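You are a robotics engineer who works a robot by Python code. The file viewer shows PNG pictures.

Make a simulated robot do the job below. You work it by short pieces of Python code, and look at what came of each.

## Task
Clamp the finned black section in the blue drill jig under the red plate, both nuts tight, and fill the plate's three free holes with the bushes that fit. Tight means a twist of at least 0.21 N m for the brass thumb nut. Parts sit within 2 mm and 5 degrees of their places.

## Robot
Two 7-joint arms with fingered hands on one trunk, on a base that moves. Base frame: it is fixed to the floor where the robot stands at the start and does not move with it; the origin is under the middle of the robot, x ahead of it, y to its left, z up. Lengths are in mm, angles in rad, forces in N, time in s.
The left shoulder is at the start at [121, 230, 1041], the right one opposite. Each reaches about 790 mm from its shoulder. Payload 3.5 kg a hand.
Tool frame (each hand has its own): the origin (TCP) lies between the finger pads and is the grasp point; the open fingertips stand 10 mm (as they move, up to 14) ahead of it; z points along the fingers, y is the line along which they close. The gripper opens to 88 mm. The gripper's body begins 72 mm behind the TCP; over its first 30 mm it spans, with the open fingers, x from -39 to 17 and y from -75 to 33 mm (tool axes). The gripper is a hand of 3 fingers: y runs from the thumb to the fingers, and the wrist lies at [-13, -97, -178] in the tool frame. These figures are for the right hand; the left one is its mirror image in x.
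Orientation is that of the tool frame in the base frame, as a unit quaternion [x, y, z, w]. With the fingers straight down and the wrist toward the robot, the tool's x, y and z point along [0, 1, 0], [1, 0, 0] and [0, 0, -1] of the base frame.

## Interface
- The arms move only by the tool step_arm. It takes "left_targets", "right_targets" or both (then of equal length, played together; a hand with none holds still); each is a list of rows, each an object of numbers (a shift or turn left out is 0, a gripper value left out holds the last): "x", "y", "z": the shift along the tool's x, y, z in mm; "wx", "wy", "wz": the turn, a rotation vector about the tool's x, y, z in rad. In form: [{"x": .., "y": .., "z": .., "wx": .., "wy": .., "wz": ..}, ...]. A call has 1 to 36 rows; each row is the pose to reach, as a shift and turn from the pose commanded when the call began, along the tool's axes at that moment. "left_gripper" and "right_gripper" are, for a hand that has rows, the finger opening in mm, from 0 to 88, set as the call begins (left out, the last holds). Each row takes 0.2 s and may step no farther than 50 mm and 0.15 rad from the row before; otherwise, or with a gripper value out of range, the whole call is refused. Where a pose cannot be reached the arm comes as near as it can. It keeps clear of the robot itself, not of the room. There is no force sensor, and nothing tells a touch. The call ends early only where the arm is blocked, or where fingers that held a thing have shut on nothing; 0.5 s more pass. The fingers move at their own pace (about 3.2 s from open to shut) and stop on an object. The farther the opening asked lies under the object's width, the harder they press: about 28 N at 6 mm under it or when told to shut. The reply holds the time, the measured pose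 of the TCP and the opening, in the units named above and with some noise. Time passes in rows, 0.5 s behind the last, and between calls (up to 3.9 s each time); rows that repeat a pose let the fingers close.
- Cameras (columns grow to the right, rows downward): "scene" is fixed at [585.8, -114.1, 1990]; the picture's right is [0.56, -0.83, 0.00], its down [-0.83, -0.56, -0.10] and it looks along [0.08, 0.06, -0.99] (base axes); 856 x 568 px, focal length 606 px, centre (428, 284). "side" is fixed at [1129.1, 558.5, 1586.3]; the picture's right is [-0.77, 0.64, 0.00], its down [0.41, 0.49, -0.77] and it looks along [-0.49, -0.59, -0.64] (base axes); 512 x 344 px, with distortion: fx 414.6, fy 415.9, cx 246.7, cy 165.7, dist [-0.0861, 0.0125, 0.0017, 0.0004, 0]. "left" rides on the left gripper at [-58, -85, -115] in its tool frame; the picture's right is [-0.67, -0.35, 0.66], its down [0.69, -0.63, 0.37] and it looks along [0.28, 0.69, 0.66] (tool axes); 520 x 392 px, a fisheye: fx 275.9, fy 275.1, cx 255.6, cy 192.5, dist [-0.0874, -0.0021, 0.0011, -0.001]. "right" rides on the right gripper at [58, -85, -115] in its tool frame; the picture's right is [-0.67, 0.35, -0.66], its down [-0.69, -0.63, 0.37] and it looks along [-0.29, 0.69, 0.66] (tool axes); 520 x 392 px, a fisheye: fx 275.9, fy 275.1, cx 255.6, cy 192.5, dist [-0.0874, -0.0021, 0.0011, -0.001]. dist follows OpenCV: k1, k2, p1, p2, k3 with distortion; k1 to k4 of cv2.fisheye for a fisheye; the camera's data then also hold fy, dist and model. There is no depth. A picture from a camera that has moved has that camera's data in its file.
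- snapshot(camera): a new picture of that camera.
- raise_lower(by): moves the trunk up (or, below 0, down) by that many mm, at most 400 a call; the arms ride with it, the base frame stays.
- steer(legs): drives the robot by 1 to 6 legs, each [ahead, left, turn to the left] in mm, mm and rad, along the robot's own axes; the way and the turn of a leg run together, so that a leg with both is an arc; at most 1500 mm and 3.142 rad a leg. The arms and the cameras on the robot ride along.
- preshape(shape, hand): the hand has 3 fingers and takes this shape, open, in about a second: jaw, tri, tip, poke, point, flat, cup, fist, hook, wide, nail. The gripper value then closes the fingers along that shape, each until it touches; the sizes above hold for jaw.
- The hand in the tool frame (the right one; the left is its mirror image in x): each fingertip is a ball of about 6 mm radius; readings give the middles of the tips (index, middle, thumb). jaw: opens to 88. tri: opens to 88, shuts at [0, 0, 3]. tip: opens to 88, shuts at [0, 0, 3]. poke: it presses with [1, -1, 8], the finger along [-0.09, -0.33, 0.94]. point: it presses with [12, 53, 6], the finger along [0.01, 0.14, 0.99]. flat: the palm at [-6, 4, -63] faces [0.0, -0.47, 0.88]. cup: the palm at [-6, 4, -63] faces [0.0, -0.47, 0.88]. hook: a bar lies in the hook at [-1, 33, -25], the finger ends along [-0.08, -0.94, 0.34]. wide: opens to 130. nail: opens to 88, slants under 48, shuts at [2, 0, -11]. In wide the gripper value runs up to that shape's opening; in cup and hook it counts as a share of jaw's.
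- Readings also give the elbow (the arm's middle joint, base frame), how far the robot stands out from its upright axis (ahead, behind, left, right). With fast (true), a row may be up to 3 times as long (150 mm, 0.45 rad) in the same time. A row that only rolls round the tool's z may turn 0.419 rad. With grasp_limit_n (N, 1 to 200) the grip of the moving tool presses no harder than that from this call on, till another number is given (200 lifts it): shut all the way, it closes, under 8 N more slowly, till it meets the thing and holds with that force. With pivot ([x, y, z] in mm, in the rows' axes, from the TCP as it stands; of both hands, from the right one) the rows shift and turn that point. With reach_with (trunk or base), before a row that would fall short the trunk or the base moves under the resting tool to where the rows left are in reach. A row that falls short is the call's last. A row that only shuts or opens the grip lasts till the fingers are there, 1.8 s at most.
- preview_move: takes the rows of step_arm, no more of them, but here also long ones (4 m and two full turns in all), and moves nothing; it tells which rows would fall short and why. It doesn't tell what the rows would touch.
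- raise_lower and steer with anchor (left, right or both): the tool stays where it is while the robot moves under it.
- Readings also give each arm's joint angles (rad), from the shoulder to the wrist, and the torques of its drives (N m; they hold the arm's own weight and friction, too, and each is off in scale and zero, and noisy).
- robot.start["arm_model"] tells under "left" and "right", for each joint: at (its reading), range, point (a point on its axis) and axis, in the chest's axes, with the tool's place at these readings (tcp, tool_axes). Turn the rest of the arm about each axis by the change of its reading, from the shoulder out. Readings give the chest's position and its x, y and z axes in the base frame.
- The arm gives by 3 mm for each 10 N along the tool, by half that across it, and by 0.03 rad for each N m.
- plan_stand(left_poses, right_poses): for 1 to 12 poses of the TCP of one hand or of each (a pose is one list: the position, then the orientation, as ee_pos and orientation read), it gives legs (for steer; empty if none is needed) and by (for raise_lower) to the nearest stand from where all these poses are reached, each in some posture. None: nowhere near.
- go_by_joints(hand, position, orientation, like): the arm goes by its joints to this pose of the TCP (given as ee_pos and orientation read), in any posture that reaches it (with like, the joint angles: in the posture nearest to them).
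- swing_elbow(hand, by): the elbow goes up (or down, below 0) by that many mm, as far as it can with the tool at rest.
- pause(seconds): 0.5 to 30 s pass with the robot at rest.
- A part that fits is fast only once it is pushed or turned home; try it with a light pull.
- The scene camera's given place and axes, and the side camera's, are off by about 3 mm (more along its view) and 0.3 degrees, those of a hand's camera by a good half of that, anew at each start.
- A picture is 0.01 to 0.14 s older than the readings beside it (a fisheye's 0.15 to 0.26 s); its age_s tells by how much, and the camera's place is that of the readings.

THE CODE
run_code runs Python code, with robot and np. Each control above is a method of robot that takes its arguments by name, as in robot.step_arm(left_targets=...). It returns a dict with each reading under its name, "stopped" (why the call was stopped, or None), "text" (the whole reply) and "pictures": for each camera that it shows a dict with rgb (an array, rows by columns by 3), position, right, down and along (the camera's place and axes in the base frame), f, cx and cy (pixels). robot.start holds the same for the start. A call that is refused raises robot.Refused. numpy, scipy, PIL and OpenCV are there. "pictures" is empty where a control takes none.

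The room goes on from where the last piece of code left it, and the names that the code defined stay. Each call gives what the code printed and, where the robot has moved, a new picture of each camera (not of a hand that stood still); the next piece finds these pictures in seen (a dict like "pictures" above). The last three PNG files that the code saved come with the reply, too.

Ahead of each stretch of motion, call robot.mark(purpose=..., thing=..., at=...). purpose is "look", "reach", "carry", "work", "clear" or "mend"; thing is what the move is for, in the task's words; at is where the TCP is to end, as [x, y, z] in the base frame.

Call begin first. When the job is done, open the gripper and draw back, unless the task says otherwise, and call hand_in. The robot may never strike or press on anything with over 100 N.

Request:
begin()

```text
The code runs in /workdir/runs/start0.
time: 0.0
left_ee_pos: [459.1, 148.3, 1182.1]
left_orientation: [0.706, 0.708, -0.001, 0.0]
left_opening: 87.6
left_shape: jaw
left_fingertips: [[-5.1, 49.4, 2.2], [9.2, 49.9, 2.9], [1.0, -49.5, 0.5]]
left_joint angles: [2.562, 1.274, -1.243, 1.826, 2.557, -2.203, 1.923]
left_joint torques: [8.72, -0.33, 4.11, -2.99, -0.23, 0.14, 0.03]
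left_elbow: [285.0, 402.7, 1227.2]
right_ee_pos: [406.2, -237.6, 1127.5]
right_orientation: [0.707, 0.707, 0.0, 0.0]
right_opening: 87.6
right_shape: jaw
right_fingertips: [[5.3, 49.3, 2.1], [-9.1, 49.9, 2.9], [-0.3, -50.4, 0.8]]
right_joint angles: [2.142, 1.621, -0.782, 2.161, 2.672, -2.3, 1.953]
right_joint torques: [5.84, 0.04, 3.26, -3.2, -0.3, 0.01, 0.05]
right_elbow: [235.7, -485.0, 1158.8]
trunk travel left (down, up): [-111.0, 343.0]
robot x, y, heading: [-0.9, 4.2, -0.003]
stands out: [524.0, 240.0, 469.0, 553.0]
chest position: [65.8, -0.8, 1022.4]
chest axes: [[0.9515, 0.0001, -0.3077], [0.0, 1.0, 0.0004], [0.3077, -0.0004, 0.9515]]
at 0 s; pictures: scene, right, left, side
```

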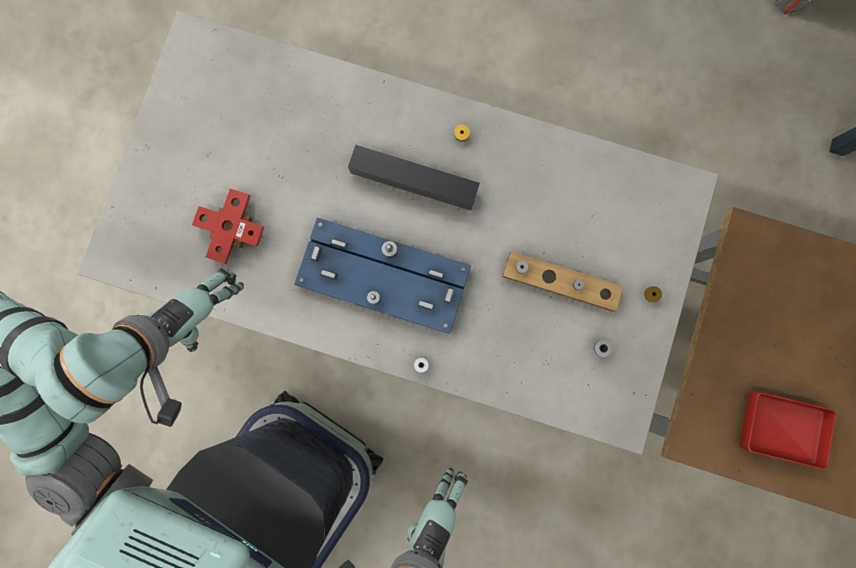

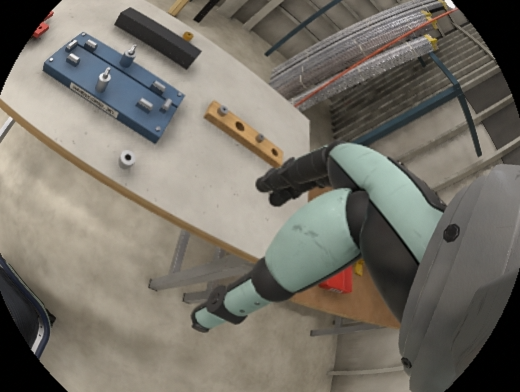

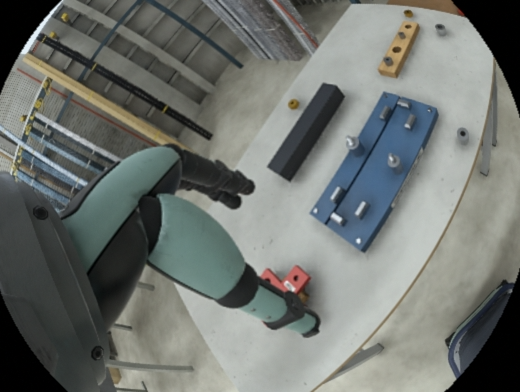

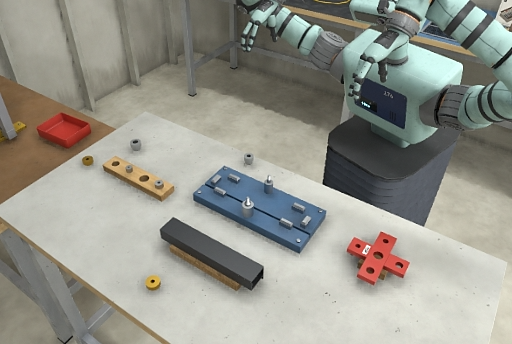

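```python
import cv2, json
from PIL import Image
print(robot.start.keys())
print(robot.start['arm_model'])
P=robot.start['pictures']
for k,v in P.items():
    print(k,{a:(b if a!='rgb' else b.shape) for a,b in v.items()})
def crop(p,x0,y0,x1,y1,s,name):
    im=Image.fromarray(p['rgb'] if isinstance(p,dict) else p).crop((x0,y0,x1,y1)).resize((int((x1-x0)*s),int((y1-y0)*s)),Image.BICUBIC)
    im.save(name)
crop(P['scene'],180,110,500,390,4,'a.png')
crop(P['scene'],480,220,700,390,5,'b.png')
crop(P['side'],60,120,430,310,4,'c.png')
```

```text
dict_keys(['stopped', 'text', 'time', 'left_ee_pos', 'left_orientation', 'left_opening', 'left_shape', 'left_fingertips', 'left_joint angles', 'left_joint torques', 'left_elbow', 'right_ee_pos', 'right_orientation', 'right_opening', 'right_shape', 'right_fingertips', 'right_joint angles', 'right_joint torques', 'right_elbow', 'trunk travel left (down, up)', 'robot x, y, heading', 'stands out', 'chest position', 'chest axes', 'pictures', 'arm_model'])
{'left': {'at': [2.56127, 1.27479, -1.24198, 1.82596, 2.55638, -2.20226, 1.92335], 'range': [[-1.15192, 2.96706], [-0.40143, 2.56563], [-2.56563, 2.56563], [0.03491, 2.51327], [-2.86234, 2.86234], [-2.86234, 2.86234], [-3.00197, 3.00197]], 'point': [[36.0, 173.4, 0.3], [46.7, 230.0, 35.2], [74.3, 288.9, 97.9], [143.2, 404.6, 262.6], [159.7, 335.6, 327.2], [174.3, 162.0, 413.3], [219.4, 162.0, 381.8]], 'axis': [[0.001, -0.9554, -0.2952], [-0.8383, -0.1617, 0.5207], [-0.3052, -0.6522, -0.6939], [0.9392, -0.086, -0.3323], [-0.0749, 0.8934, -0.443], [-0.8757, 0.298, -0.38], [-0.8198, -0.0002, 0.5727]], 'slides': [False, False, False, False, False, False, False], 'tcp': [321.5, 149.3, 274.3], 'tool_axes': [[-0.0008, 1.0, -0.0008], [0.9507, 0.001, 0.31], [0.31, -0.0006, -0.9507]]}, 'right': {'at':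 [2.14134, 1.62106, -0.78191, 2.16107, 2.67158, -2.29982, 1.95372], 'range': [[-1.15192, 2.96706], [-0.40143, 2.56563], [-2.56563, 2.56563], [0.03491, 2.51327], [-2.86234, 2.86234], [-2.86234, 2.86234], [-3.00197, 3.00197]], 'point': [[35.9, -172.6, 0.4], [52.6, -230.9, 29.8], [71.2, -311.0, 67.3], [120.1, -484.7, 179.9], [131.9, -419.3, 249.0], [140.0, -250.4, 344.9], [185.0, -250.4, 313.4]], 'axis': [[-0.0012, -0.9552, 0.2959], [0.543, -0.2491, -0.8019], [0.2063, -0.8862, 0.4149], [-0.9602, -0.1018, 0.26], [0.0415, 0.8688, 0.4935], [0.8704, 0.3231, 0.3716], [0.8195, -0.0006, -0.573]], 'slides': [False, False, False, False, False, False, False], 'tcp': [287.2, -237.8, 205.9], 'tool_axes': [[0.0006, 1.0, -0.0002], [0.9509, -0.0005, 0.3096], [0.3096, -0.0004, -0.9509]]}}
scene {'position': array([ 585.8, -114.1, 1990. ]), 'right': array([ 0.5585, -0.8295,  0.    ]), 'down': array([-0.8254, -0.5557, -0.0997]), 'along': array([ 0.0827,  0.0557, -0.995 ]), 'f': 606.0, 'cx': 428.0, 'cy': 284.0, 'age_s': 0.038, 'rgb': (568, 856, 3)}
right {'position': array([ 321.8, -181.3, 1242.9]), 'right': array([ 0.3491, -0.671 ,  0.6541]), 'down': array([-0.6302, -0.6847, -0.366 ]), 'along': array([ 0.6935, -0.2844, -0.6619]), 'f': 275.9, 'cx': 255.6, 'cy': 192.5, 'fy': 275.1, 'dist': array([-0.0874, -0.0021,  0.0011, -0.001 ]), 'model': 'fisheye', 'age_s': 0.243, 'rgb': (392, 520, 3)}
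left {'position': array([ 375.5,   89.8, 1297.8]), 'right': array([-0.3491, -0.6694, -0.6558]), 'down': array([-0.6286,  0.6863, -0.3658]), 'along': array([ 0.695 ,  0.2845, -0.6604]), 'f': 275.9, 'cx': 255.6, 'cy': 192.5, 'fy': 275.1, 'dist': array([-0.0874, -0.0021,  0.0011, -0.001 ]), 'model': 'fisheye', 'age_s': 0.214, 'rgb': (392, 520, 3)}
side {'position': array([1129.1,  558.5, 1586.3]), 'right': array([-0.7672,  0.6414,  0.    ]), 'down': array([ 0.4089,  0.489 , -0.7705]), 'along': array([-0.4942, -0.5911, -0.6375]), 'f': 414.6, 'cx': 246.7, 'cy': 165.7, 'fy': 415.9, 'dist': array([-0.0861,  0.0125,  0.0017,  0.0004,  0.    ]), 'model': 'radial', 'age_s': 0.03, 'rgb': (344, 512, 3)}
at 0 s; pictures: a.png, b.png, c.png
```

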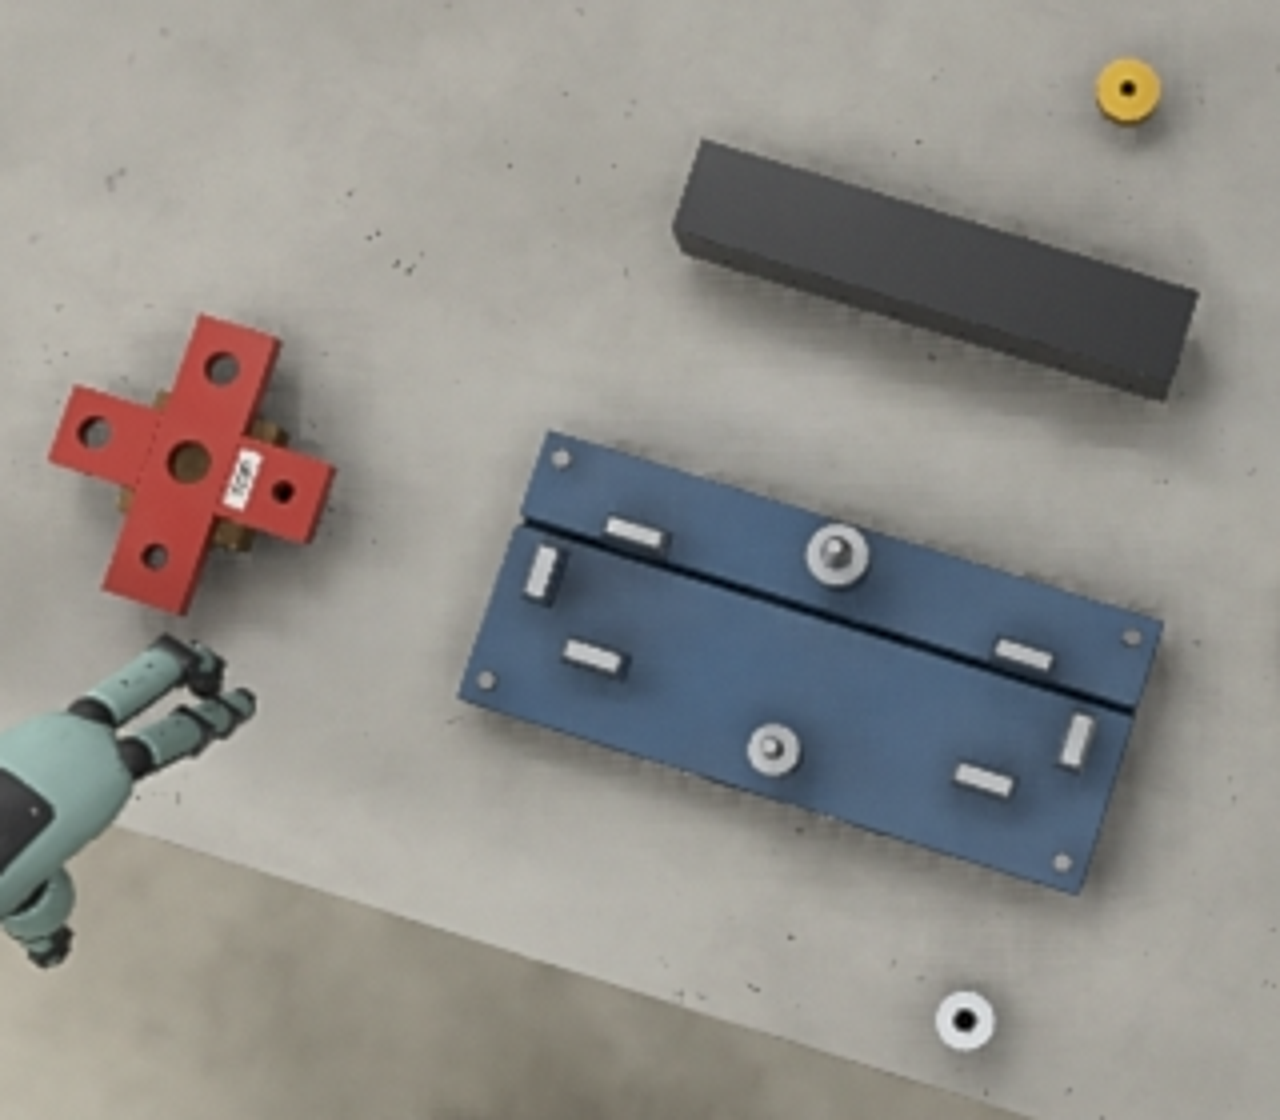

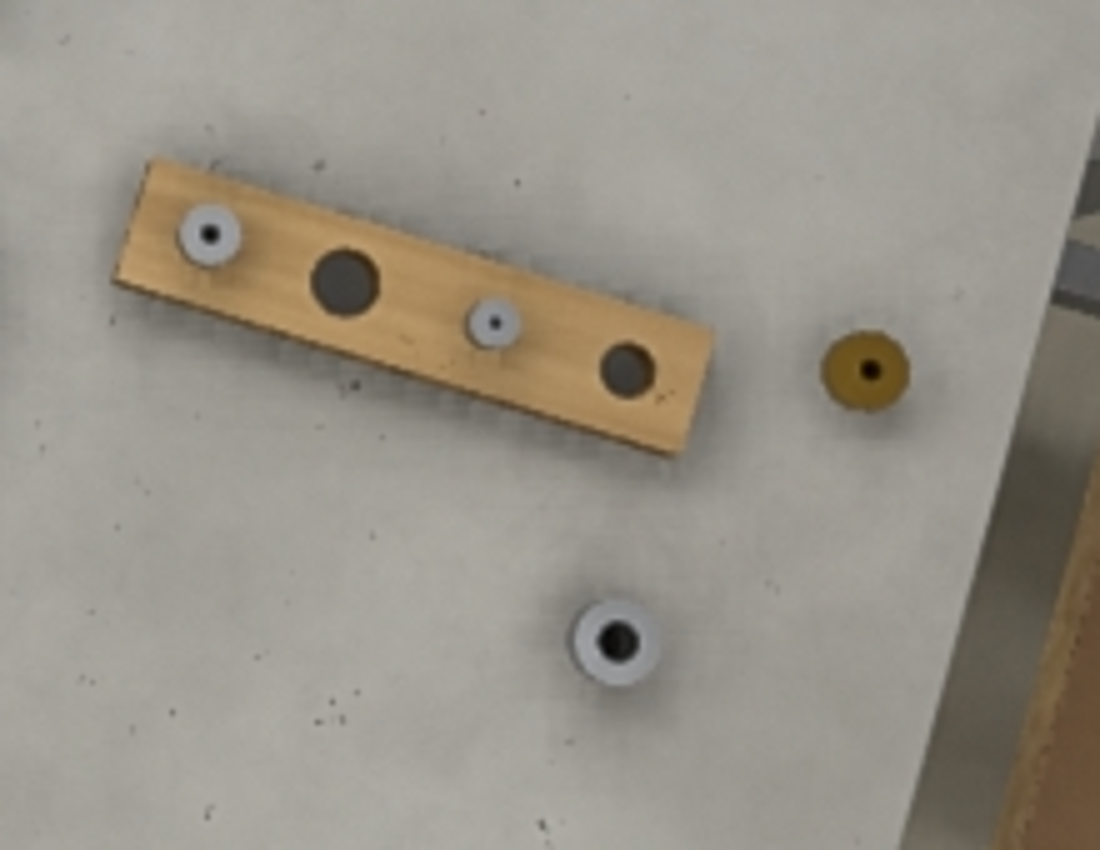

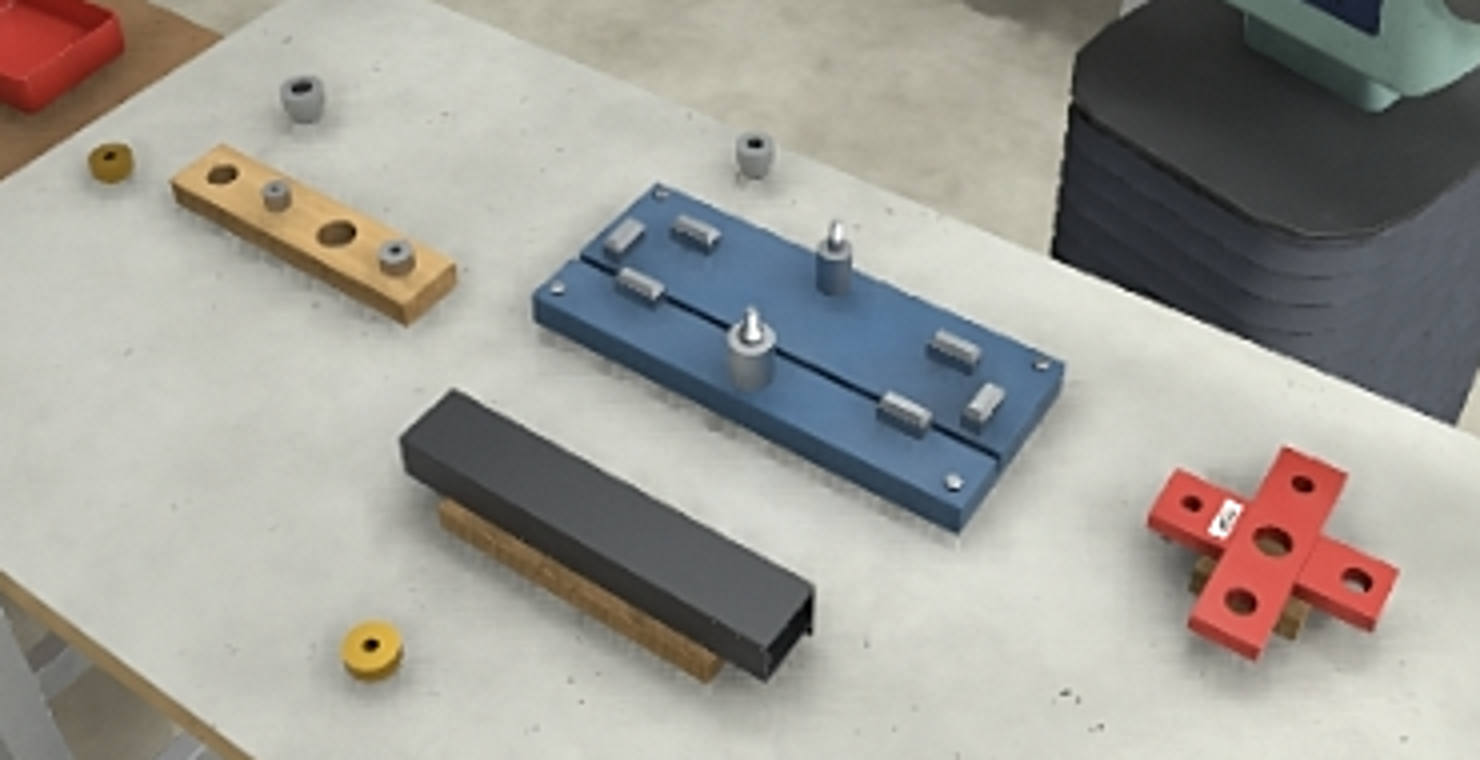

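```python
def avg(cam,n=8):
    ps=[robot.snapshot(camera=cam)['pictures'][cam] for i in range(n)]
    p=dict(ps[-1]); p['rgb']=np.clip(np.mean([q['rgb'].astype(float) for q in ps],0)+.5,0,255).astype(np.uint8)
    return p
r=robot.snapshot(camera='scene'); print(r.keys(), r['text'])
A0={c:avg(c) for c in ['scene','side','left','right']}
crop(A0['right'],20,0,300,190,5,'a.png')
crop(A0['left'],250,0,490,330,4,'b.png')
crop(A0['side'],140,200,290,310,9,'c.png')
```

```text
dict_keys(['stopped', 'text', 'taken', 'pictures']) taken
at 0 s; pictures: a.png, b.png, c.png
```

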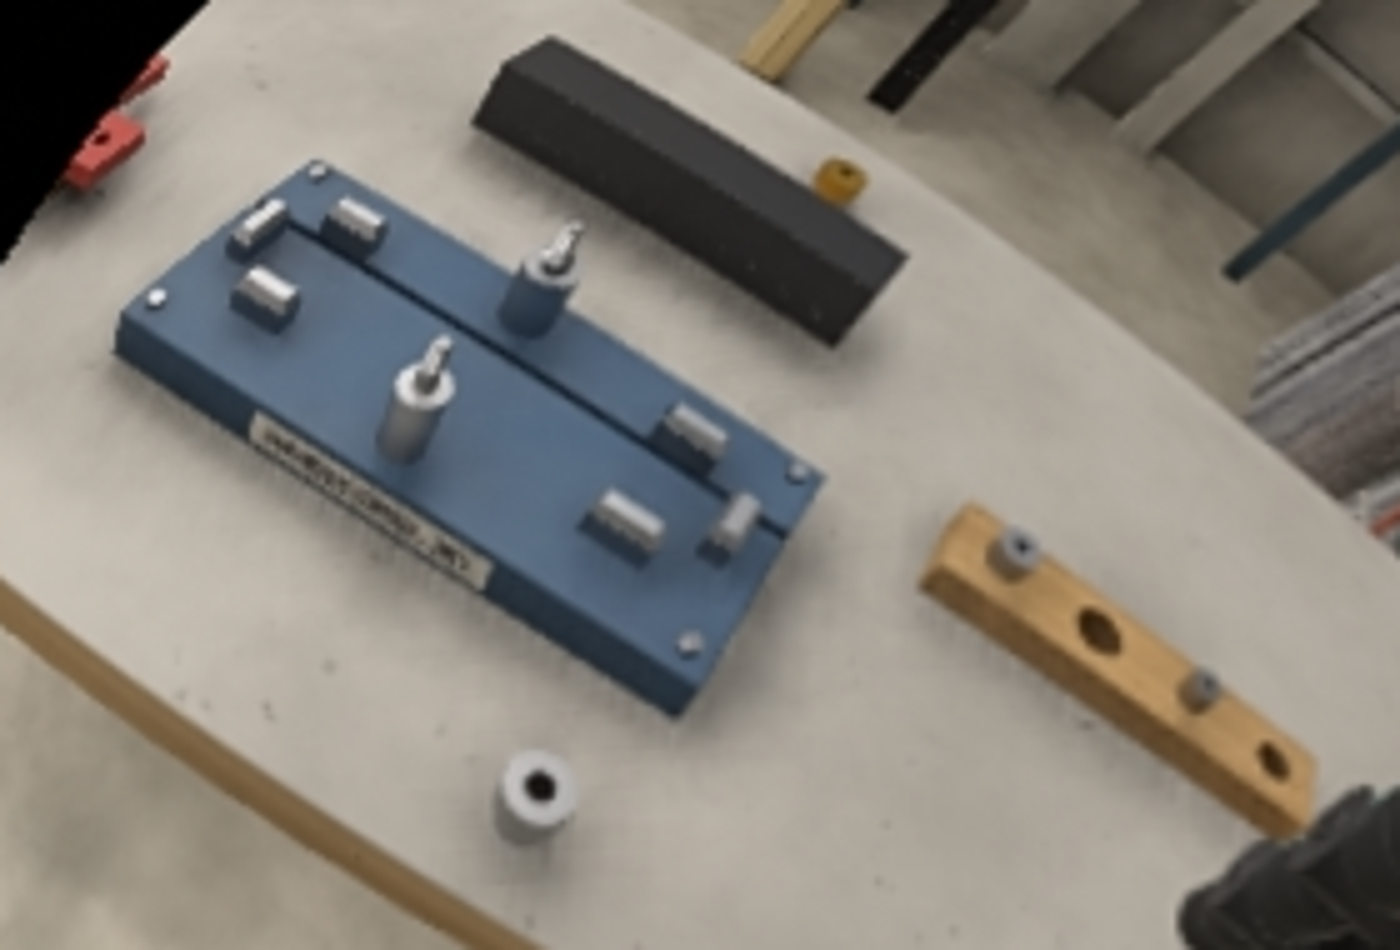

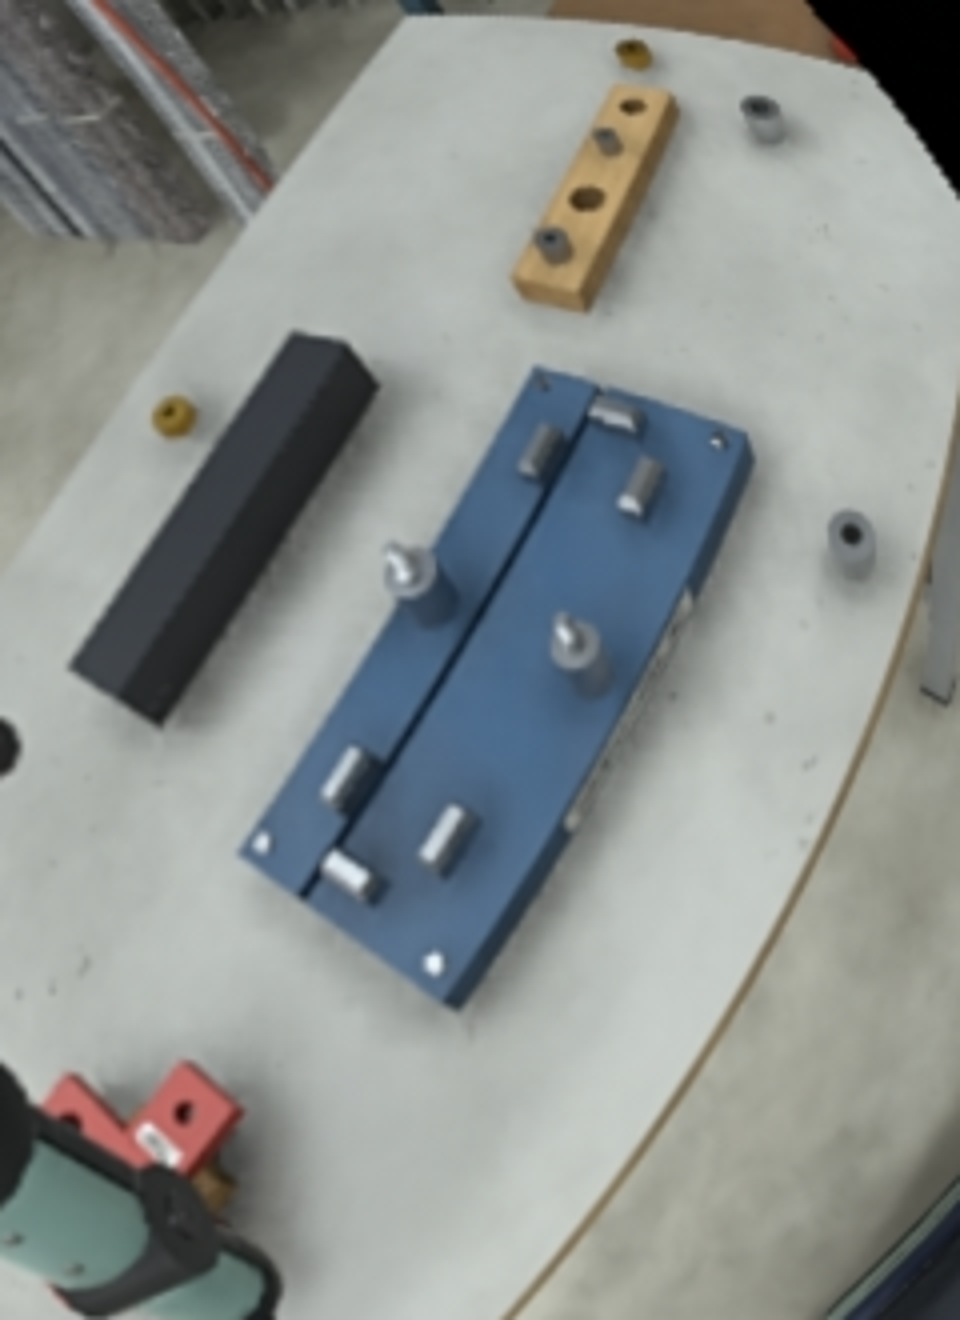

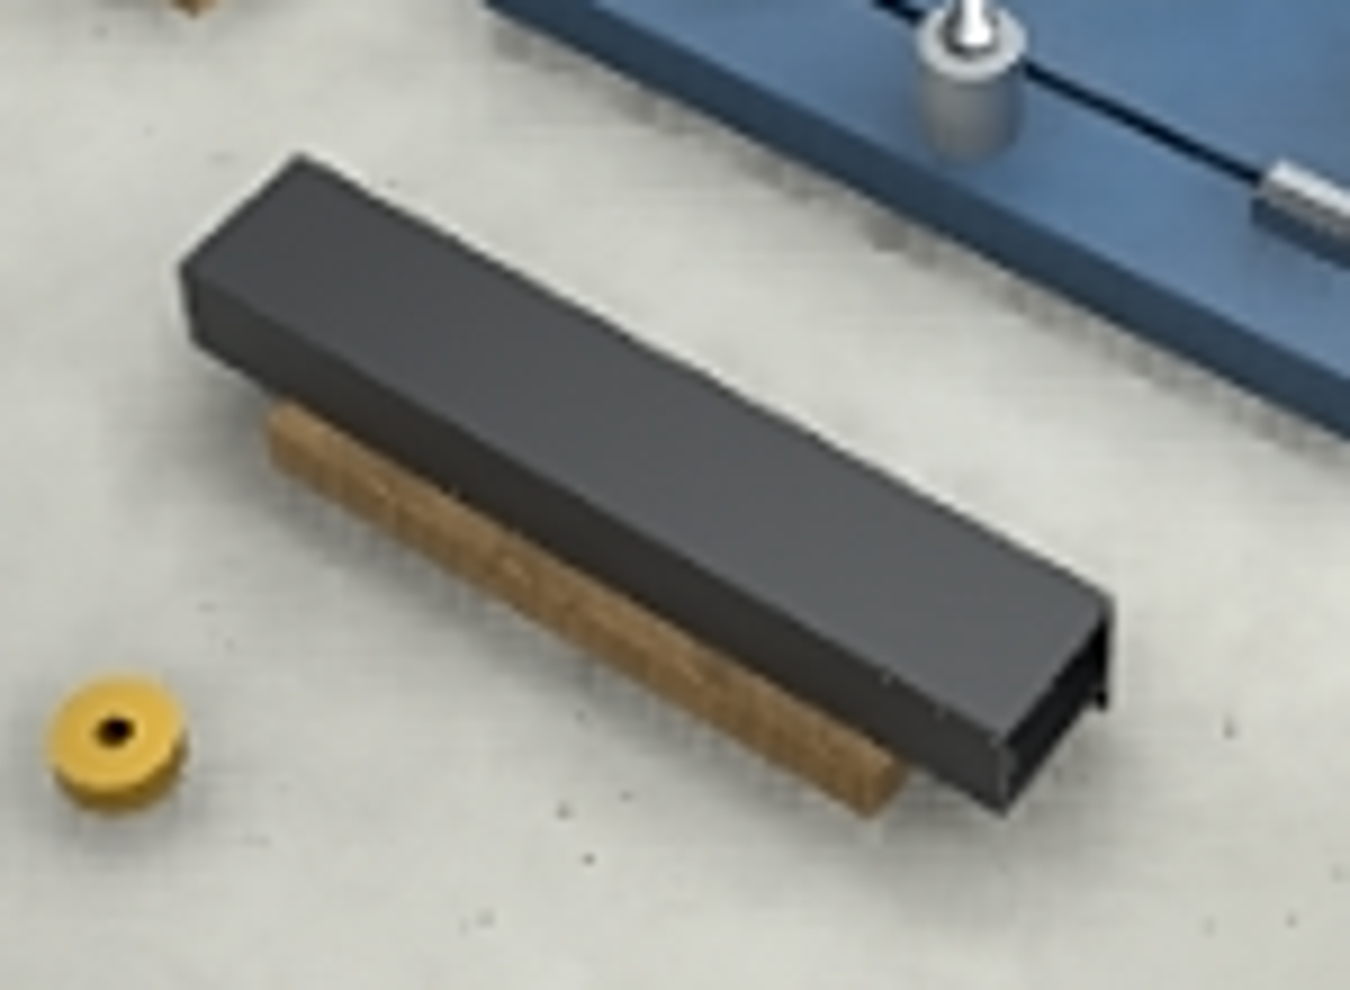

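```python
from scipy.spatial.transform import Rotation as Rot
from scipy.optimize import least_squares
np.set_printoptions(precision=2,suppress=True,linewidth=160)
def camR(p): 
    R=np.array([p['right'],p['down'],p['along']],float)
    u,s,vt=np.linalg.svd(R); return u@vt
def proj(p,X):
    X=np.atleast_2d(np.array(X,float)); c=(X-p['position'])@camR(p).T
    fx=p['f']; fy=p.get('fy',fx); m=p.get('model')
    if m=='fisheye':
        r=np.hypot(c[:,0],c[:,1]); th=np.arctan2(r,c[:,2]); k=p['dist']
        td=th*(1+k[0]*th**2+k[1]*th**4+k[2]*th**6+k[3]*th**8)
        x=c[:,0]/np.maximum(r,1e-9)*td; y=c[:,1]/np.maximum(r,1e-9)*td
    else:
        x=c[:,0]/c[:,2]; y=c[:,1]/c[:,2]
        if m=='radial':
            k1,k2,p1,p2,k3=p['dist']; r2=x*x+y*y; d=1+k1*r2+k2*r2**2+k3*r2**3
            x,y=x*d+2*p1*x*y+p2*(r2+2*x*x), y*d+p1*(r2+2*y*y)+2*p2*x*y
    return np.stack([fx*x+p['cx'],fy*y+p['cy']],1)
def ray(p,uv):
    uv=np.atleast_2d(np.array(uv,float)); fx=p['f']; fy=p.get('fy',fx); m=p.get('model')
    x=(uv[:,0]-p['cx'])/fx; y=(uv[:,1]-p['cy'])/fy
    if m=='fisheye':
        td=np.hypot(x,y); th=td.copy(); k=p['dist']
        for i in range(30):
            f=th*(1+k[0]*th**2+k[1]*th**4+k[2]*th**6+k[3]*th**8)-td
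            df=1+3*k[0]*th**2+5*k[1]*th**4+7*k[2]*th**6+9*k[3]*th**8
            th=np.clip(th-f/df,0,1.6)
        c=np.stack([np.sin(th)*x/np.maximum(td,1e-9),np.sin(th)*y/np.maximum(td,1e-9),np.cos(th)],1)
    else:
        if m=='radial':
            k1,k2,p1,p2,k3=p['dist']; x0,y0=x.copy(),y.copy()
            for i in range(30):
                r2=x*x+y*y; d=1+k1*r2+k2*r2**2+k3*r2**3
                x,y=(x0-2*p1*x*y-p2*(r2+2*x*x))/d,(y0-p1*(r2+2*y*y)-2*p2*x*y)/d
        c=np.stack([x,y,np.ones_like(x)],1); c/=np.linalg.norm(c,axis=1)[:,None]
    return c@camR(p)
def onz(p,uv,z):
    d=ray(p,uv); t=(z-p['position'][2])/d[:,2]; return np.squeeze(p['position']+d*t[:,None])
def tri(obs):
    A=np.zeros((3,3)); b=np.zeros(3)
    for p,uv in obs:
        d=ray(p,uv)[0]; M=np.eye(3)-np.outer(d,d); A+=M; b+=M@p['position']
    X=np.linalg.solve(A,b)
    r=least_squares(lambda X:np.concatenate([proj(p,X)[0]-uv for p,uv in obs]),X)
    return r.x,r.fun
# pixel from crop coords (pixel centres at integer coords)
def uc(x,y,x0,y0,s): return np.array([x0+x/s-0.5,y0+y/s-0.5])
S=lambda x,y:uc(x,y,180,110,4); S2=lambda x,y:uc(x,y,480,220,5); D=lambda x,y:uc(x,y,60,120,4); Rr=lambda x,y:uc(x,y,20,0,5); L=lambda x,y:uc(x,y,250,0,4)
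pts={
'boltFL':dict(scene=S(561,459),side=D(954,482),right=Rr(318,172),left=L(261,843)),
'boltNL':dict(scene=S(486,680),side=D(1042,364),right=Rr(156,298),left=L(433,963)),
'boltFR':dict(scene=S(1132,637),side=D(558,289),right=Rr(797,470),left=L(542,381)),
'boltNR':dict(scene=S(1062,862),side=D(660,192),right=Rr(690,643),left=L(718,440)),
'jigFL':dict(scene=S(550,431),side=D(961,508),right=Rr(315,156),left=L(239,853)),
'jigFR':dict(scene=S(1163,622),side=D(533,295),right=Rr(827,477),left=L(535,367)),
'secFL':dict(scene=S(702,139),side=D(766,648),right=Rr(552,35),left=L(70,667)),
'secFR':dict(scene=S(1199,293),side=D(400,438),right=Rr(909,257),left=L(294,331)),
'secNL':dict(scene=S(673,229),side=D(815,586),right=Rr(503,66),left=L(124,696)),
'bushA':dict(scene=S(965,1020),side=D(755,144),right=Rr(540,786),left=L(850,533)),
'bushB':dict(scene=S2(210,234),side=D(395,250),right=Rr(1021,546),left=L(549,239)),
'bushC':dict(scene=S2(495,323),side=D(275,188),right=Rr(1208,683),left=L(605,136)),
'bushD':dict(scene=S2(618,641),side=D(301,87),left=L(759,105)),
'nut1':dict(scene=S(1128,88),side=D(371,645),right=Rr(846,172),left=L(169,411)),
'nut2':dict(scene=S2(871,370),side=D(110,156),left=L(630,48)),
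'plC':dict(scene=S(188,461),side=D(1273,541)),
'plF':dict(scene=S(221,368),side=D(1241,601)),
'plN':dict(scene=S(153,555),side=D(1302,484)),
'plL':dict(scene=S(93,431),side=D(1356,580)),
'plR':dict(scene=S(283,491),side=D(1192,503),left=L(184,1112),right=Rr(100,138)),
'studF':dict(scene=S(836,549),side=D(751,310),right=Rr(574,226),left=L(393,549)),
'studN':dict(scene=S(771,746),side=D(836,223),right=Rr(443,342),left=L(564,619)),
}
for k,o in pts.items():
    X,res=tri([(A0[c],uv) for c,uv in o.items()]); print(k,X,res)
```

```text
boltFL [660.36 177.43 886.35] [-0.   -1.63  1.41 -0.25  0.08 -0.15  1.78 -0.57]
boltNL [556.7  147.55 886.05] [-0.29 -1.67  1.33 -0.21 -0.15  0.1   1.55 -0.78]
boltFR [737.86 -88.22 885.7 ] [ 0.06 -0.97  1.26 -0.22  0.61  0.83  0.08 -0.06]
boltNR [ 633.84 -118.39  885.98] [-0.28 -0.97  1.61  0.5   0.49  0.73  0.43 -0.95]
jigFL [668.03 190.35 882.92] [-0.26 -1.47  1.29 -0.41  0.4   0.52  1.27 -0.56]
jigFR [751.84 -96.34 882.12] [ 0.07 -0.78  1.09  0.1   0.18  0.58  0.23 -0.57]
secFL [817.66 202.67 906.4 ] [ 0.57 -1.21  1.24 -0.4   0.27  0.33  0.89  0.01]
secFR [884.27 -26.92 906.07] [ 0.37 -0.87  1.29 -0.01  0.72  0.49  0.36  0.09]
secNL [774.81 189.32 904.48] [ 0.67 -0.61  0.92 -0.26  0.25  0.19  0.29  0.22]
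bushA [ 550.23 -121.45  883.78] [-0.35 -1.12  1.36 -0.03  0.31  0.91  0.12 -0.73]
bushB [ 800.78 -175.18  892.25] [-0.   -0.94  1.48  0.37  0.85  0.76  0.22 -0.39]
bushC [ 831.03 -279.24  892.21] [-0.04 -0.75  1.35  0.48  0.74  1.07 -0.41 -0.51]
bushD [ 759.6  -381.58  883.59] [ 0.56 -0.09  1.06  0.34 -0.2  -0.16]
nut1 [957.33  58.03 875.43] [ 0.63 -1.03  1.35 -0.07  0.75  0.27  0.69  0.27]
nut2 [ 897.42 -407.84  874.72] [ 0.49 -0.17  0.95  0.44 -0.06 -0.36]
plC [561.88 316.31 887.98] [ 0.83 -0.11  0.98 -0.14]
plF [606.01 329.14 887.95] [ 0.93 -0.13  1.05 -0.14]
plN [517.55 303.45 888.68] [ 1.   -0.12  1.22 -0.19]
plL [549.01 360.63 887.93] [ 1.06 -0.11  1.22 -0.19]
plR [576.01 273.51 891.91] [-0.22 -1.5   1.47 -0.46  1.84 -0.57  0.32 -0.13]
studF [690.86  41.41 933.8 ] [-0.38 -1.23  1.46  0.02  0.5   0.77  0.79 -0.82]
studN [602.92  15.83 933.69] [-0.41 -1.14  1.32 -0.25  0.22  1.    0.3  -0.8 ]
at 0 s; pictures: none, as the robot has not moved
```

```python
def avg(cam,n=8):
    ps=[robot.snapshot(camera=cam)['pictures'][cam] for i in range(n)]
    p=dict(ps[-1]); p['img']=np.mean([q['rgb'].astype(np.float32) for q in ps],0); p['rgb']=np.clip(p['img']+.5,0,255).astype(np.uint8)
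    for k in ['position','right','down','along']: p[k]=np.mean([q[k] for q in ps],0)
    p['sd']=np.std([q['position'] for q in ps],0); p['cam']=cam
    p['isd']=np.std([q['rgb'].astype(np.float32) for q in ps],0).mean()
    return p
A0={c:avg(c,12) for c in ['scene','side','left','right']}
for c in A0: print(c,A0[c]['position'],A0[c]['sd'],A0[c]['isd'])
CAMS=['scene','side','left','right']
def corr(p,d):
    q=dict(p); R=camR(p); q['position']=p['position']+np.array(d[:3])@R
    R2=Rot.from_rotvec(np.array(d[3:6])*1e-3).as_matrix()@R
    q['right'],q['down'],q['along']=R2; return q
names=list(pts); X0=np.array([tri([(A0[c],uv) for c,uv in pts[k].items()])[0] for k in names])
SIG={'scene':[2,2,4,4,4,4],'side':[2,2,4,4,4,4],'left':[1.2,1.2,2,2.2,2.2,2.2],'right':[1.2,1.2,2,2.2,2.2,2.2]}
def f(x):
    cs={c:corr(A0[c],x[6*i:6*i+6]) for i,c in enumerate(CAMS)}; X=x[24:].reshape(-1,3); r=[]
    for j,k in enumerate(names):
        for c,uv in pts[k].items(): r+=list((proj(cs[c],X[j])[0]-uv)/0.3)
    for i,c in enumerate(CAMS): r+=list(x[6*i:6*i+6]/SIG[c])
    return np.array(r)
s=least_squares(f,np.r_[np.zeros(24),X0.ravel()],loss='soft_l1')
print(s.x[:24].reshape(4,6),np.std(s.fun)*.3)
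C0={c:s.x[6*i:6*i+6] for i,c in enumerate(CAMS)}
XP=dict(zip(names,s.x[24:].reshape(-1,3)))
for k in XP: print(k,XP[k])
B0={c:corr(A0[c],C0[c]) for c in CAMS}
for uv in [(79,274),(642,454),(717,175),(177,12)]: print(onz(B0['scene'],uv,860))
crop(A0['scene'],185,180,275,270,12,'a.png')
crop(A0['side'],335,220,420,295,14,'b.png')
crop(A0['side'],225,145,290,225,14,'c.png')
```

```text
scene [ 585.8 -114.1 1990. ] [0. 0. 0.] 0.71640605
side [1129.1  558.5 1586.3] [0. 0. 0.] 0.76383245
left [ 375.5   89.8 1297.8] [0. 0. 0.] 4.6950893
right [ 321.8 -181.3 1242.9] [0. 0. 0.] 5.1117187
[[-0.74 -0.62  0.52 -2.52  0.95 -3.43]
 [-0.08 -0.34 -1.31  0.91 -4.38  1.12]
 [ 0.36 -0.25  1.13  2.13 -0.43  5.01]
 [ 0.04  0.15 -1.28 -0.08 -0.51 -1.18]] 0.19363111888470458
boltFL [660.72 179.44 886.48]
boltNL [557.15 149.4  886.25]
boltFR [737.97 -86.02 886.53]
boltNR [ 634.24 -116.35  886.53]
jigFL [668.44 192.58 883.07]
jigFR [751.92 -94.1  882.91]
secFL [818.05 204.99 906.97]
secFR [884.27 -24.69 906.9 ]
secNL [775.27 191.82 905.29]
bushA [ 550.61 -119.58  884.52]
bushB [ 800.64 -172.92  893.24]
bushC [ 830.58 -276.76  893.43]
bushD [ 759.19 -376.94  886.3 ]
nut1 [957.29  60.31 876.32]
nut2 [ 896.5  -403.6   876.94]
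plC [563.97 320.04 891.75]
plF [607.95 332.76 891.74]
plN [519.78 307.31 892.42]
plL [551.28 364.31 891.88]
plR [576.54 275.83 891.62]
studF [691.15  43.42 934.42]
studN [603.42  17.77 934.15]
[333.07 508.15 860.  ]
[ 639.42 -544.19  860.  ]
[1161.75 -389.64  860.  ]
[854.29 661.44 860.  ]
at 0 s; pictures: a.png, b.png, c.png
```

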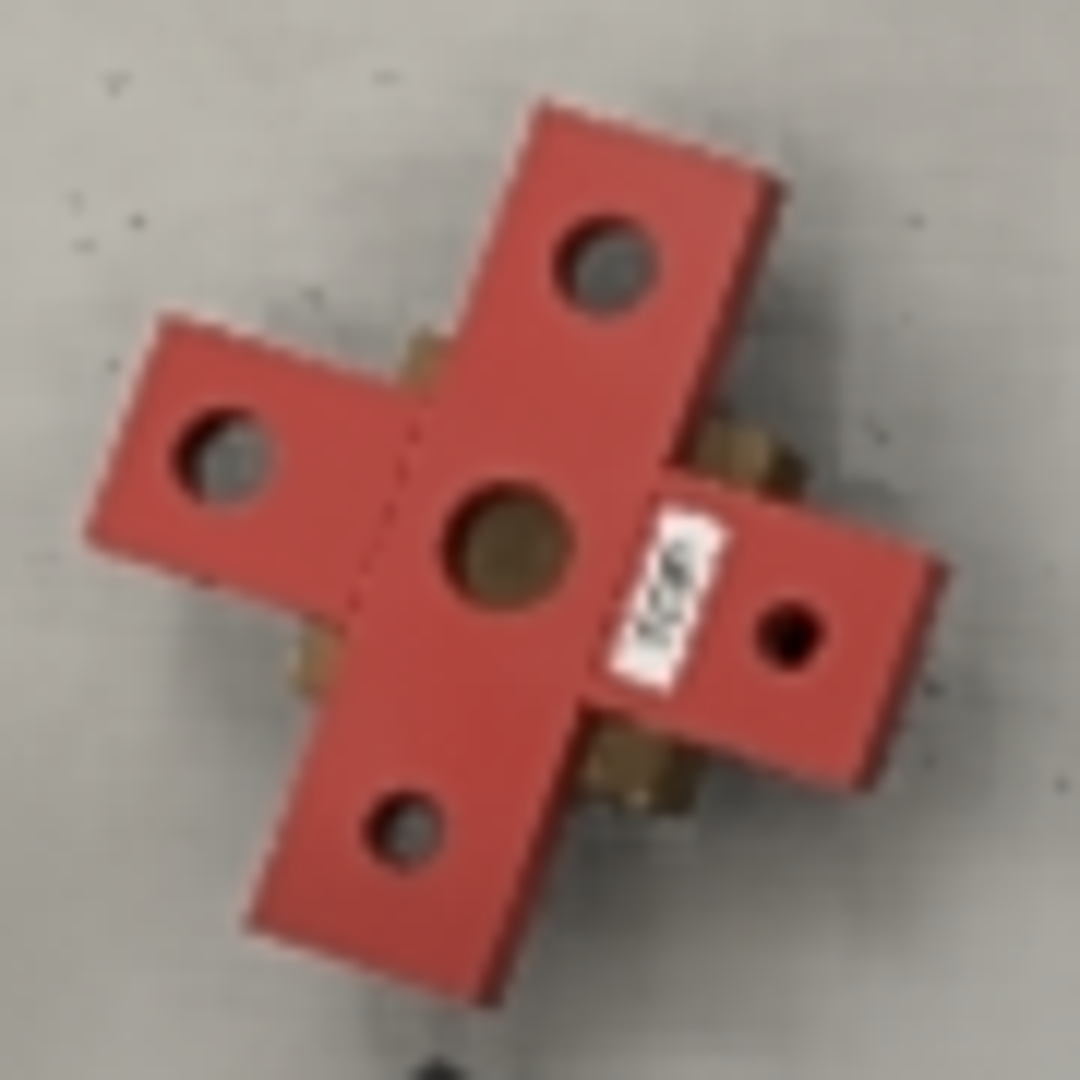

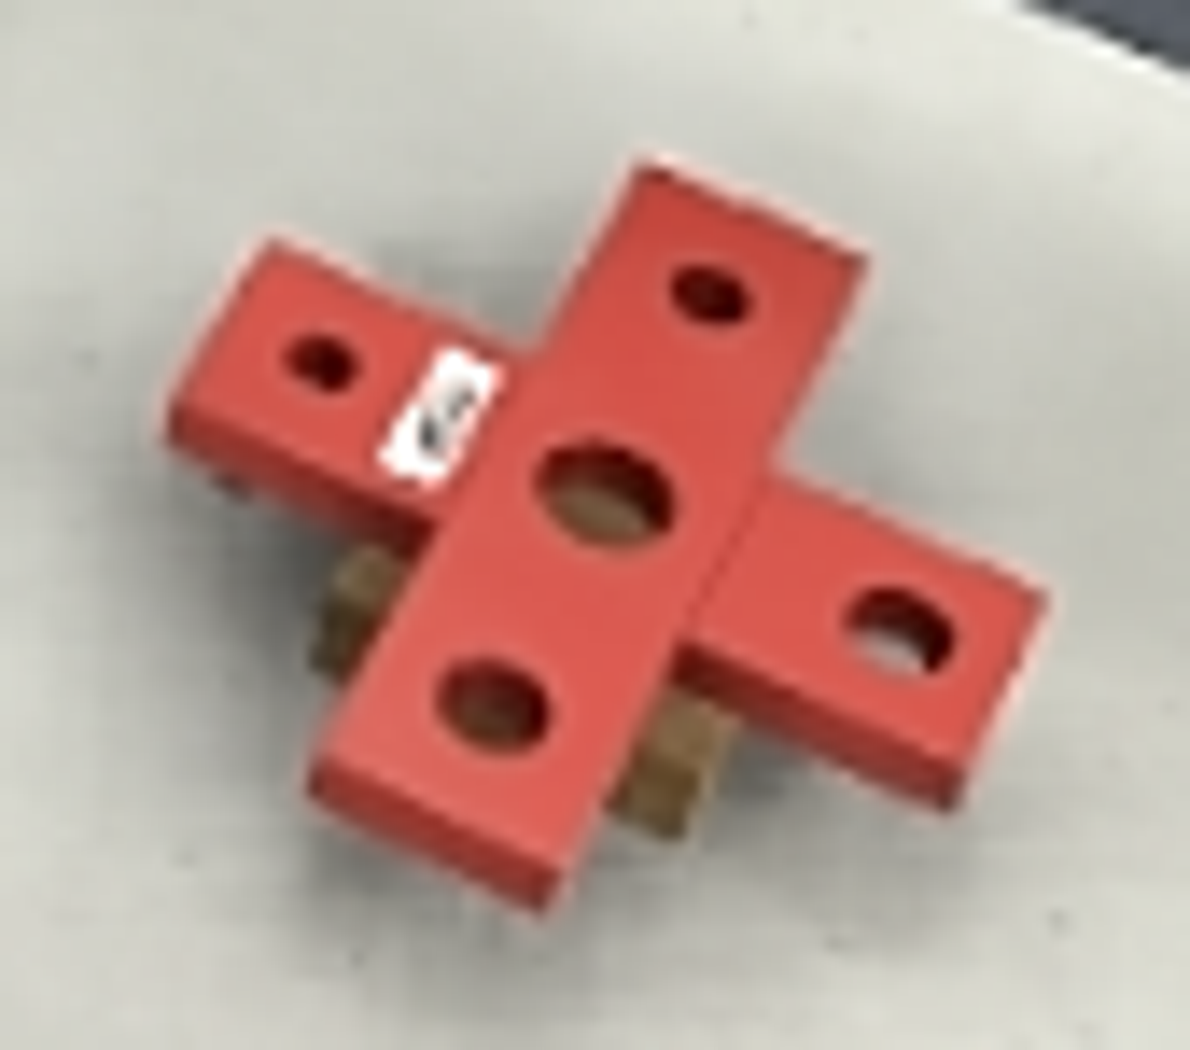

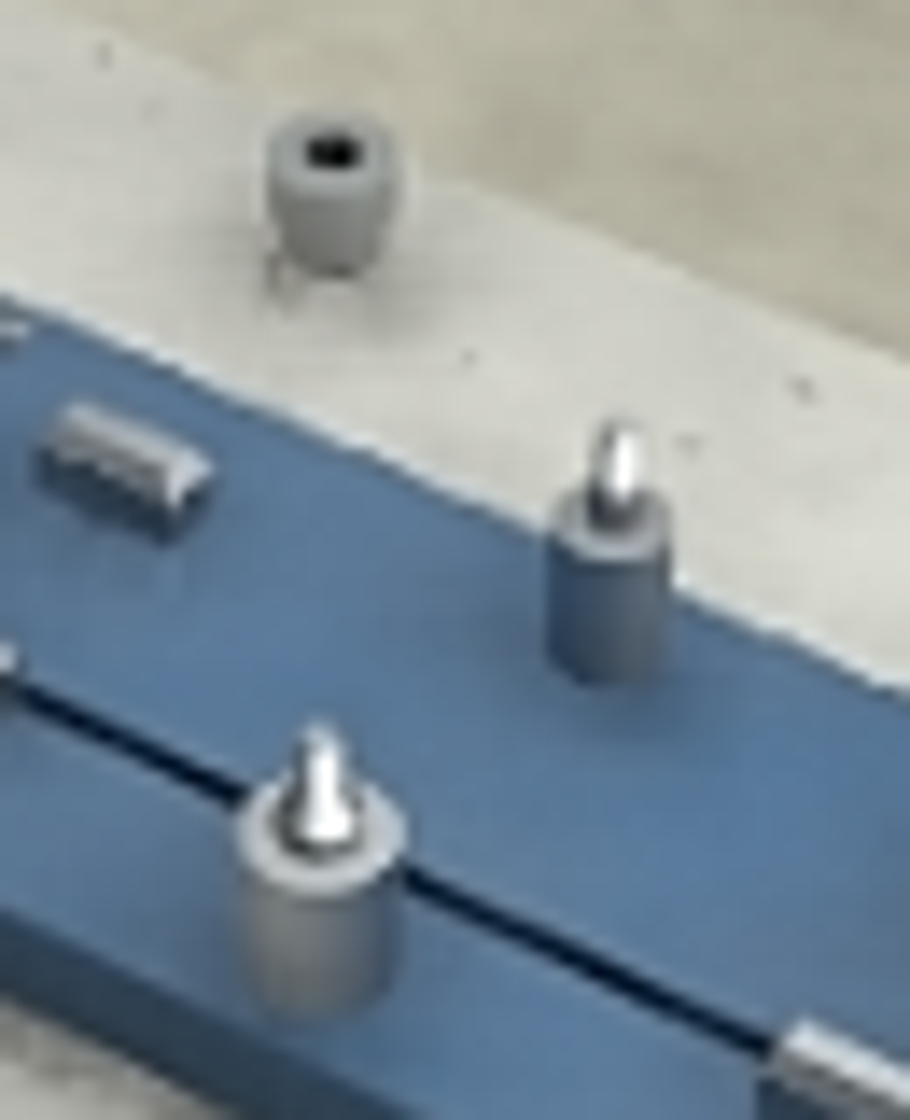

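```python
from scipy.ndimage import map_coordinates, gaussian_filter
def Rz(a): return Rot.from_rotvec([0,0,a]).as_matrix()
jc=np.mean([XP[k] for k in ['boltFL','boltNL','boltFR','boltNR']],0)
d=XP['boltFL']+XP['boltNL']-XP['boltFR']-XP['boltNR']; jyaw=np.arctan2(-d[0],d[1]); print(jc,np.degrees(jyaw))
def J(X): return (np.array(X)-[jc[0],jc[1],0])@Rz(jyaw)
def Ji(X): return np.array(X)@Rz(jyaw).T+[jc[0],jc[1],0]
for k in XP: print(k,J(XP[k]))
more={'blkFL':dict(scene=S(635,533),side=D(906,405),right=Rr(358,215),left=L(341,775)),
'blkNL':dict(scene=S(593,657),side=D(957,342),right=Rr(272,284),left=L(441,835)),
'blkFR':dict(scene=S(1024,654),side=D(641,281),right=Rr(699,425),left=L(538,448)),
'blkNR':dict(scene=S(984,779),side=D(698,227),right=Rr(634,512),left=L(637,483)),
'blkL':dict(scene=S(543,571),side=D(986,398),right=Rr(261,219),left=L(346,871)),
'blkR':dict(scene=S(1078,740),side=D(624,233),right=Rr(738,517),left=L(611,407)),
'jigFLb':dict(side=D(958,534),left=L(262,858)),
'colF':dict(scene=S(836,556),side=uc(320,832,225,145,14),right=Rr(551,266),left=L(409,571)),
'colN':dict(scene=S(774,749),side=uc(612,522,225,145,14),right=Rr(425,385),left=L(575,642)),
'rackFL':dict(scene=S2(155,155),side=D(408,305),right=Rr(970,502),left=L(512,277)),
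'rackH1':dict(scene=S2(345,283),side=D(337,233),right=Rr(1099,630),left=L(587,198)),
'rackH2':dict(scene=S2(628,370),side=D(222,174),right=Rr(1274,761),left=L(632,106)),
'tabFR':dict(scene=np.array([717,175.]),left=L(405,15)),
'tabNR':dict(scene=np.array([642,454.]),left=L(868,70),side=np.array([144,111.5])),
'speck':dict(scene=S(791,937),right=Rr(328,666),left=L(770,717)),
'speck2':dict(scene=S(753,989),right=Rr(268,710),left=L(809,762),side=D(889,211)),
}
for k,o in more.items():
    X,res=tri([(B0[c],uv) for c,uv in o.items()]); print(k,J(X),res)
def ortho(p,z,u0,u1,v0,v1,s,name):
    V,U=np.meshgrid(np.arange(v1,v0,-1/s),np.arange(u1,u0,-1/s))
    X=Ji(np.stack([U.ravel(),V.ravel(),np.full(U.size,z)],1)); uv=proj(p,X).reshape(*U.shape,2).astype(np.float32)
    im=cv2.remap(p['rgb'],uv[...,0],uv[...,1],cv2.INTER_CUBIC)
    Image.fromarray(im).save(name); return im
ortho(B0['scene'],883,-80,80,-160,160,5,'a.png');
```

```text
[647.52  31.62 886.45] 16.20080749189799
boltFL [ 53.92 138.27 886.48]
boltNL [-53.92 138.32 886.25]
boltFR [  54.04 -138.2   886.53]
boltNR [ -54.04 -138.38  886.53]
jigFL [ 64.99 148.73 883.07]
jigFR [  65.18 -149.86  882.91]
secFL [212.14 118.91 906.97]
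secFR [ 211.64 -120.13  906.9 ]
secNL [167.38 118.19 905.29]
bushA [-135.25 -118.16  884.52]
bushB [  89.97 -239.14  893.24]
bushC [  89.75 -347.2   893.43]
bushD [  -6.75 -423.49  886.3 ]
nut1 [305.47 -58.88 876.32]
nut2 [ 117.67 -487.4   876.94]
plC [  0.24 300.28 891.75]
plF [ 46.03 300.23 891.74]
plN [-45.75 300.39 892.42]
plL [  0.41 346.33 891.88]
plR [ -0.02 254.32 891.62]
studF [ 45.19  -0.84 934.42]
studN [-46.21  -0.99 934.15]
blkFL [ 29.65  93.12 898.15] [-0.46 -0.12 -0.12  0.28 -0.03 -0.29  0.55 -0.34]
blkNL [-29.8   92.93 899.01] [-0.3  -0.28 -0.34  0.08 -0.6  -0.13  0.31 -0.41]
blkFR [ 29.98 -93.05 897.46] [-0.29  0.08 -0.46 -0.07 -0.43  0.23 -0.23 -0.36]
blkNR [-29.18 -92.83 898.44] [-0.26 -0.23 -0.67 -0.11 -0.82  0.1   0.16 -0.58]
blkL [  0.01 127.45 897.75] [-0.45  0.14 -0.45  0.32  0.1  -0.46  0.42 -0.02]
blkR [   0.56 -128.07  897.93] [-0.2  -0.25 -0.4  -0.15  0.21 -0.23  0.54  0.34]
jigFLb [ 66.37 147.09 862.28] [-1.11 -0.39 -0.34  0.99]
colF [ 45.58  -0.25 913.54] [ 0.13 -0.2   0.09 -0.05  0.3  -0.3   0.41  0.38]
colN [-45.9   -0.9  913.67] [ 0.15  0.07 -0.16 -0.2   0.03 -0.01 -0.16  0.29]
rackFL [ 113.12 -212.71  879.15] [-0.28  0.61 -0.87 -0.09 -0.1  -0.24 -0.32  0.31]
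rackH1 [  89.57 -293.07  881.04] [-0.02 -0.06  0.13  0.03  0.19  0.08 -0.03  0.08]
rackH2 [  90.06 -401.34  880.94] [ 0.06 -0.04  0.15  0.1   0.13 -0.06  0.09  0.04]
tabFR [ 374.37 -545.86  865.14] [-0.07 -0.16  0.32 -0.19]
tabNR [-149.98 -534.27  898.04] [ 1.37 -9.28 17.26 -0.23 -1.78 -6.93]
speck [-124.44  -29.4   859.87] [ 0.01  0.28  0.15 -0.   -0.28  0.11]
speck2 [-151.63  -20.02  860.18] [ 0.12 -0.18 -0.07  0.09 -0.05  0.11 -0.02 -0.25]
at 0 s; pictures: a.png
```

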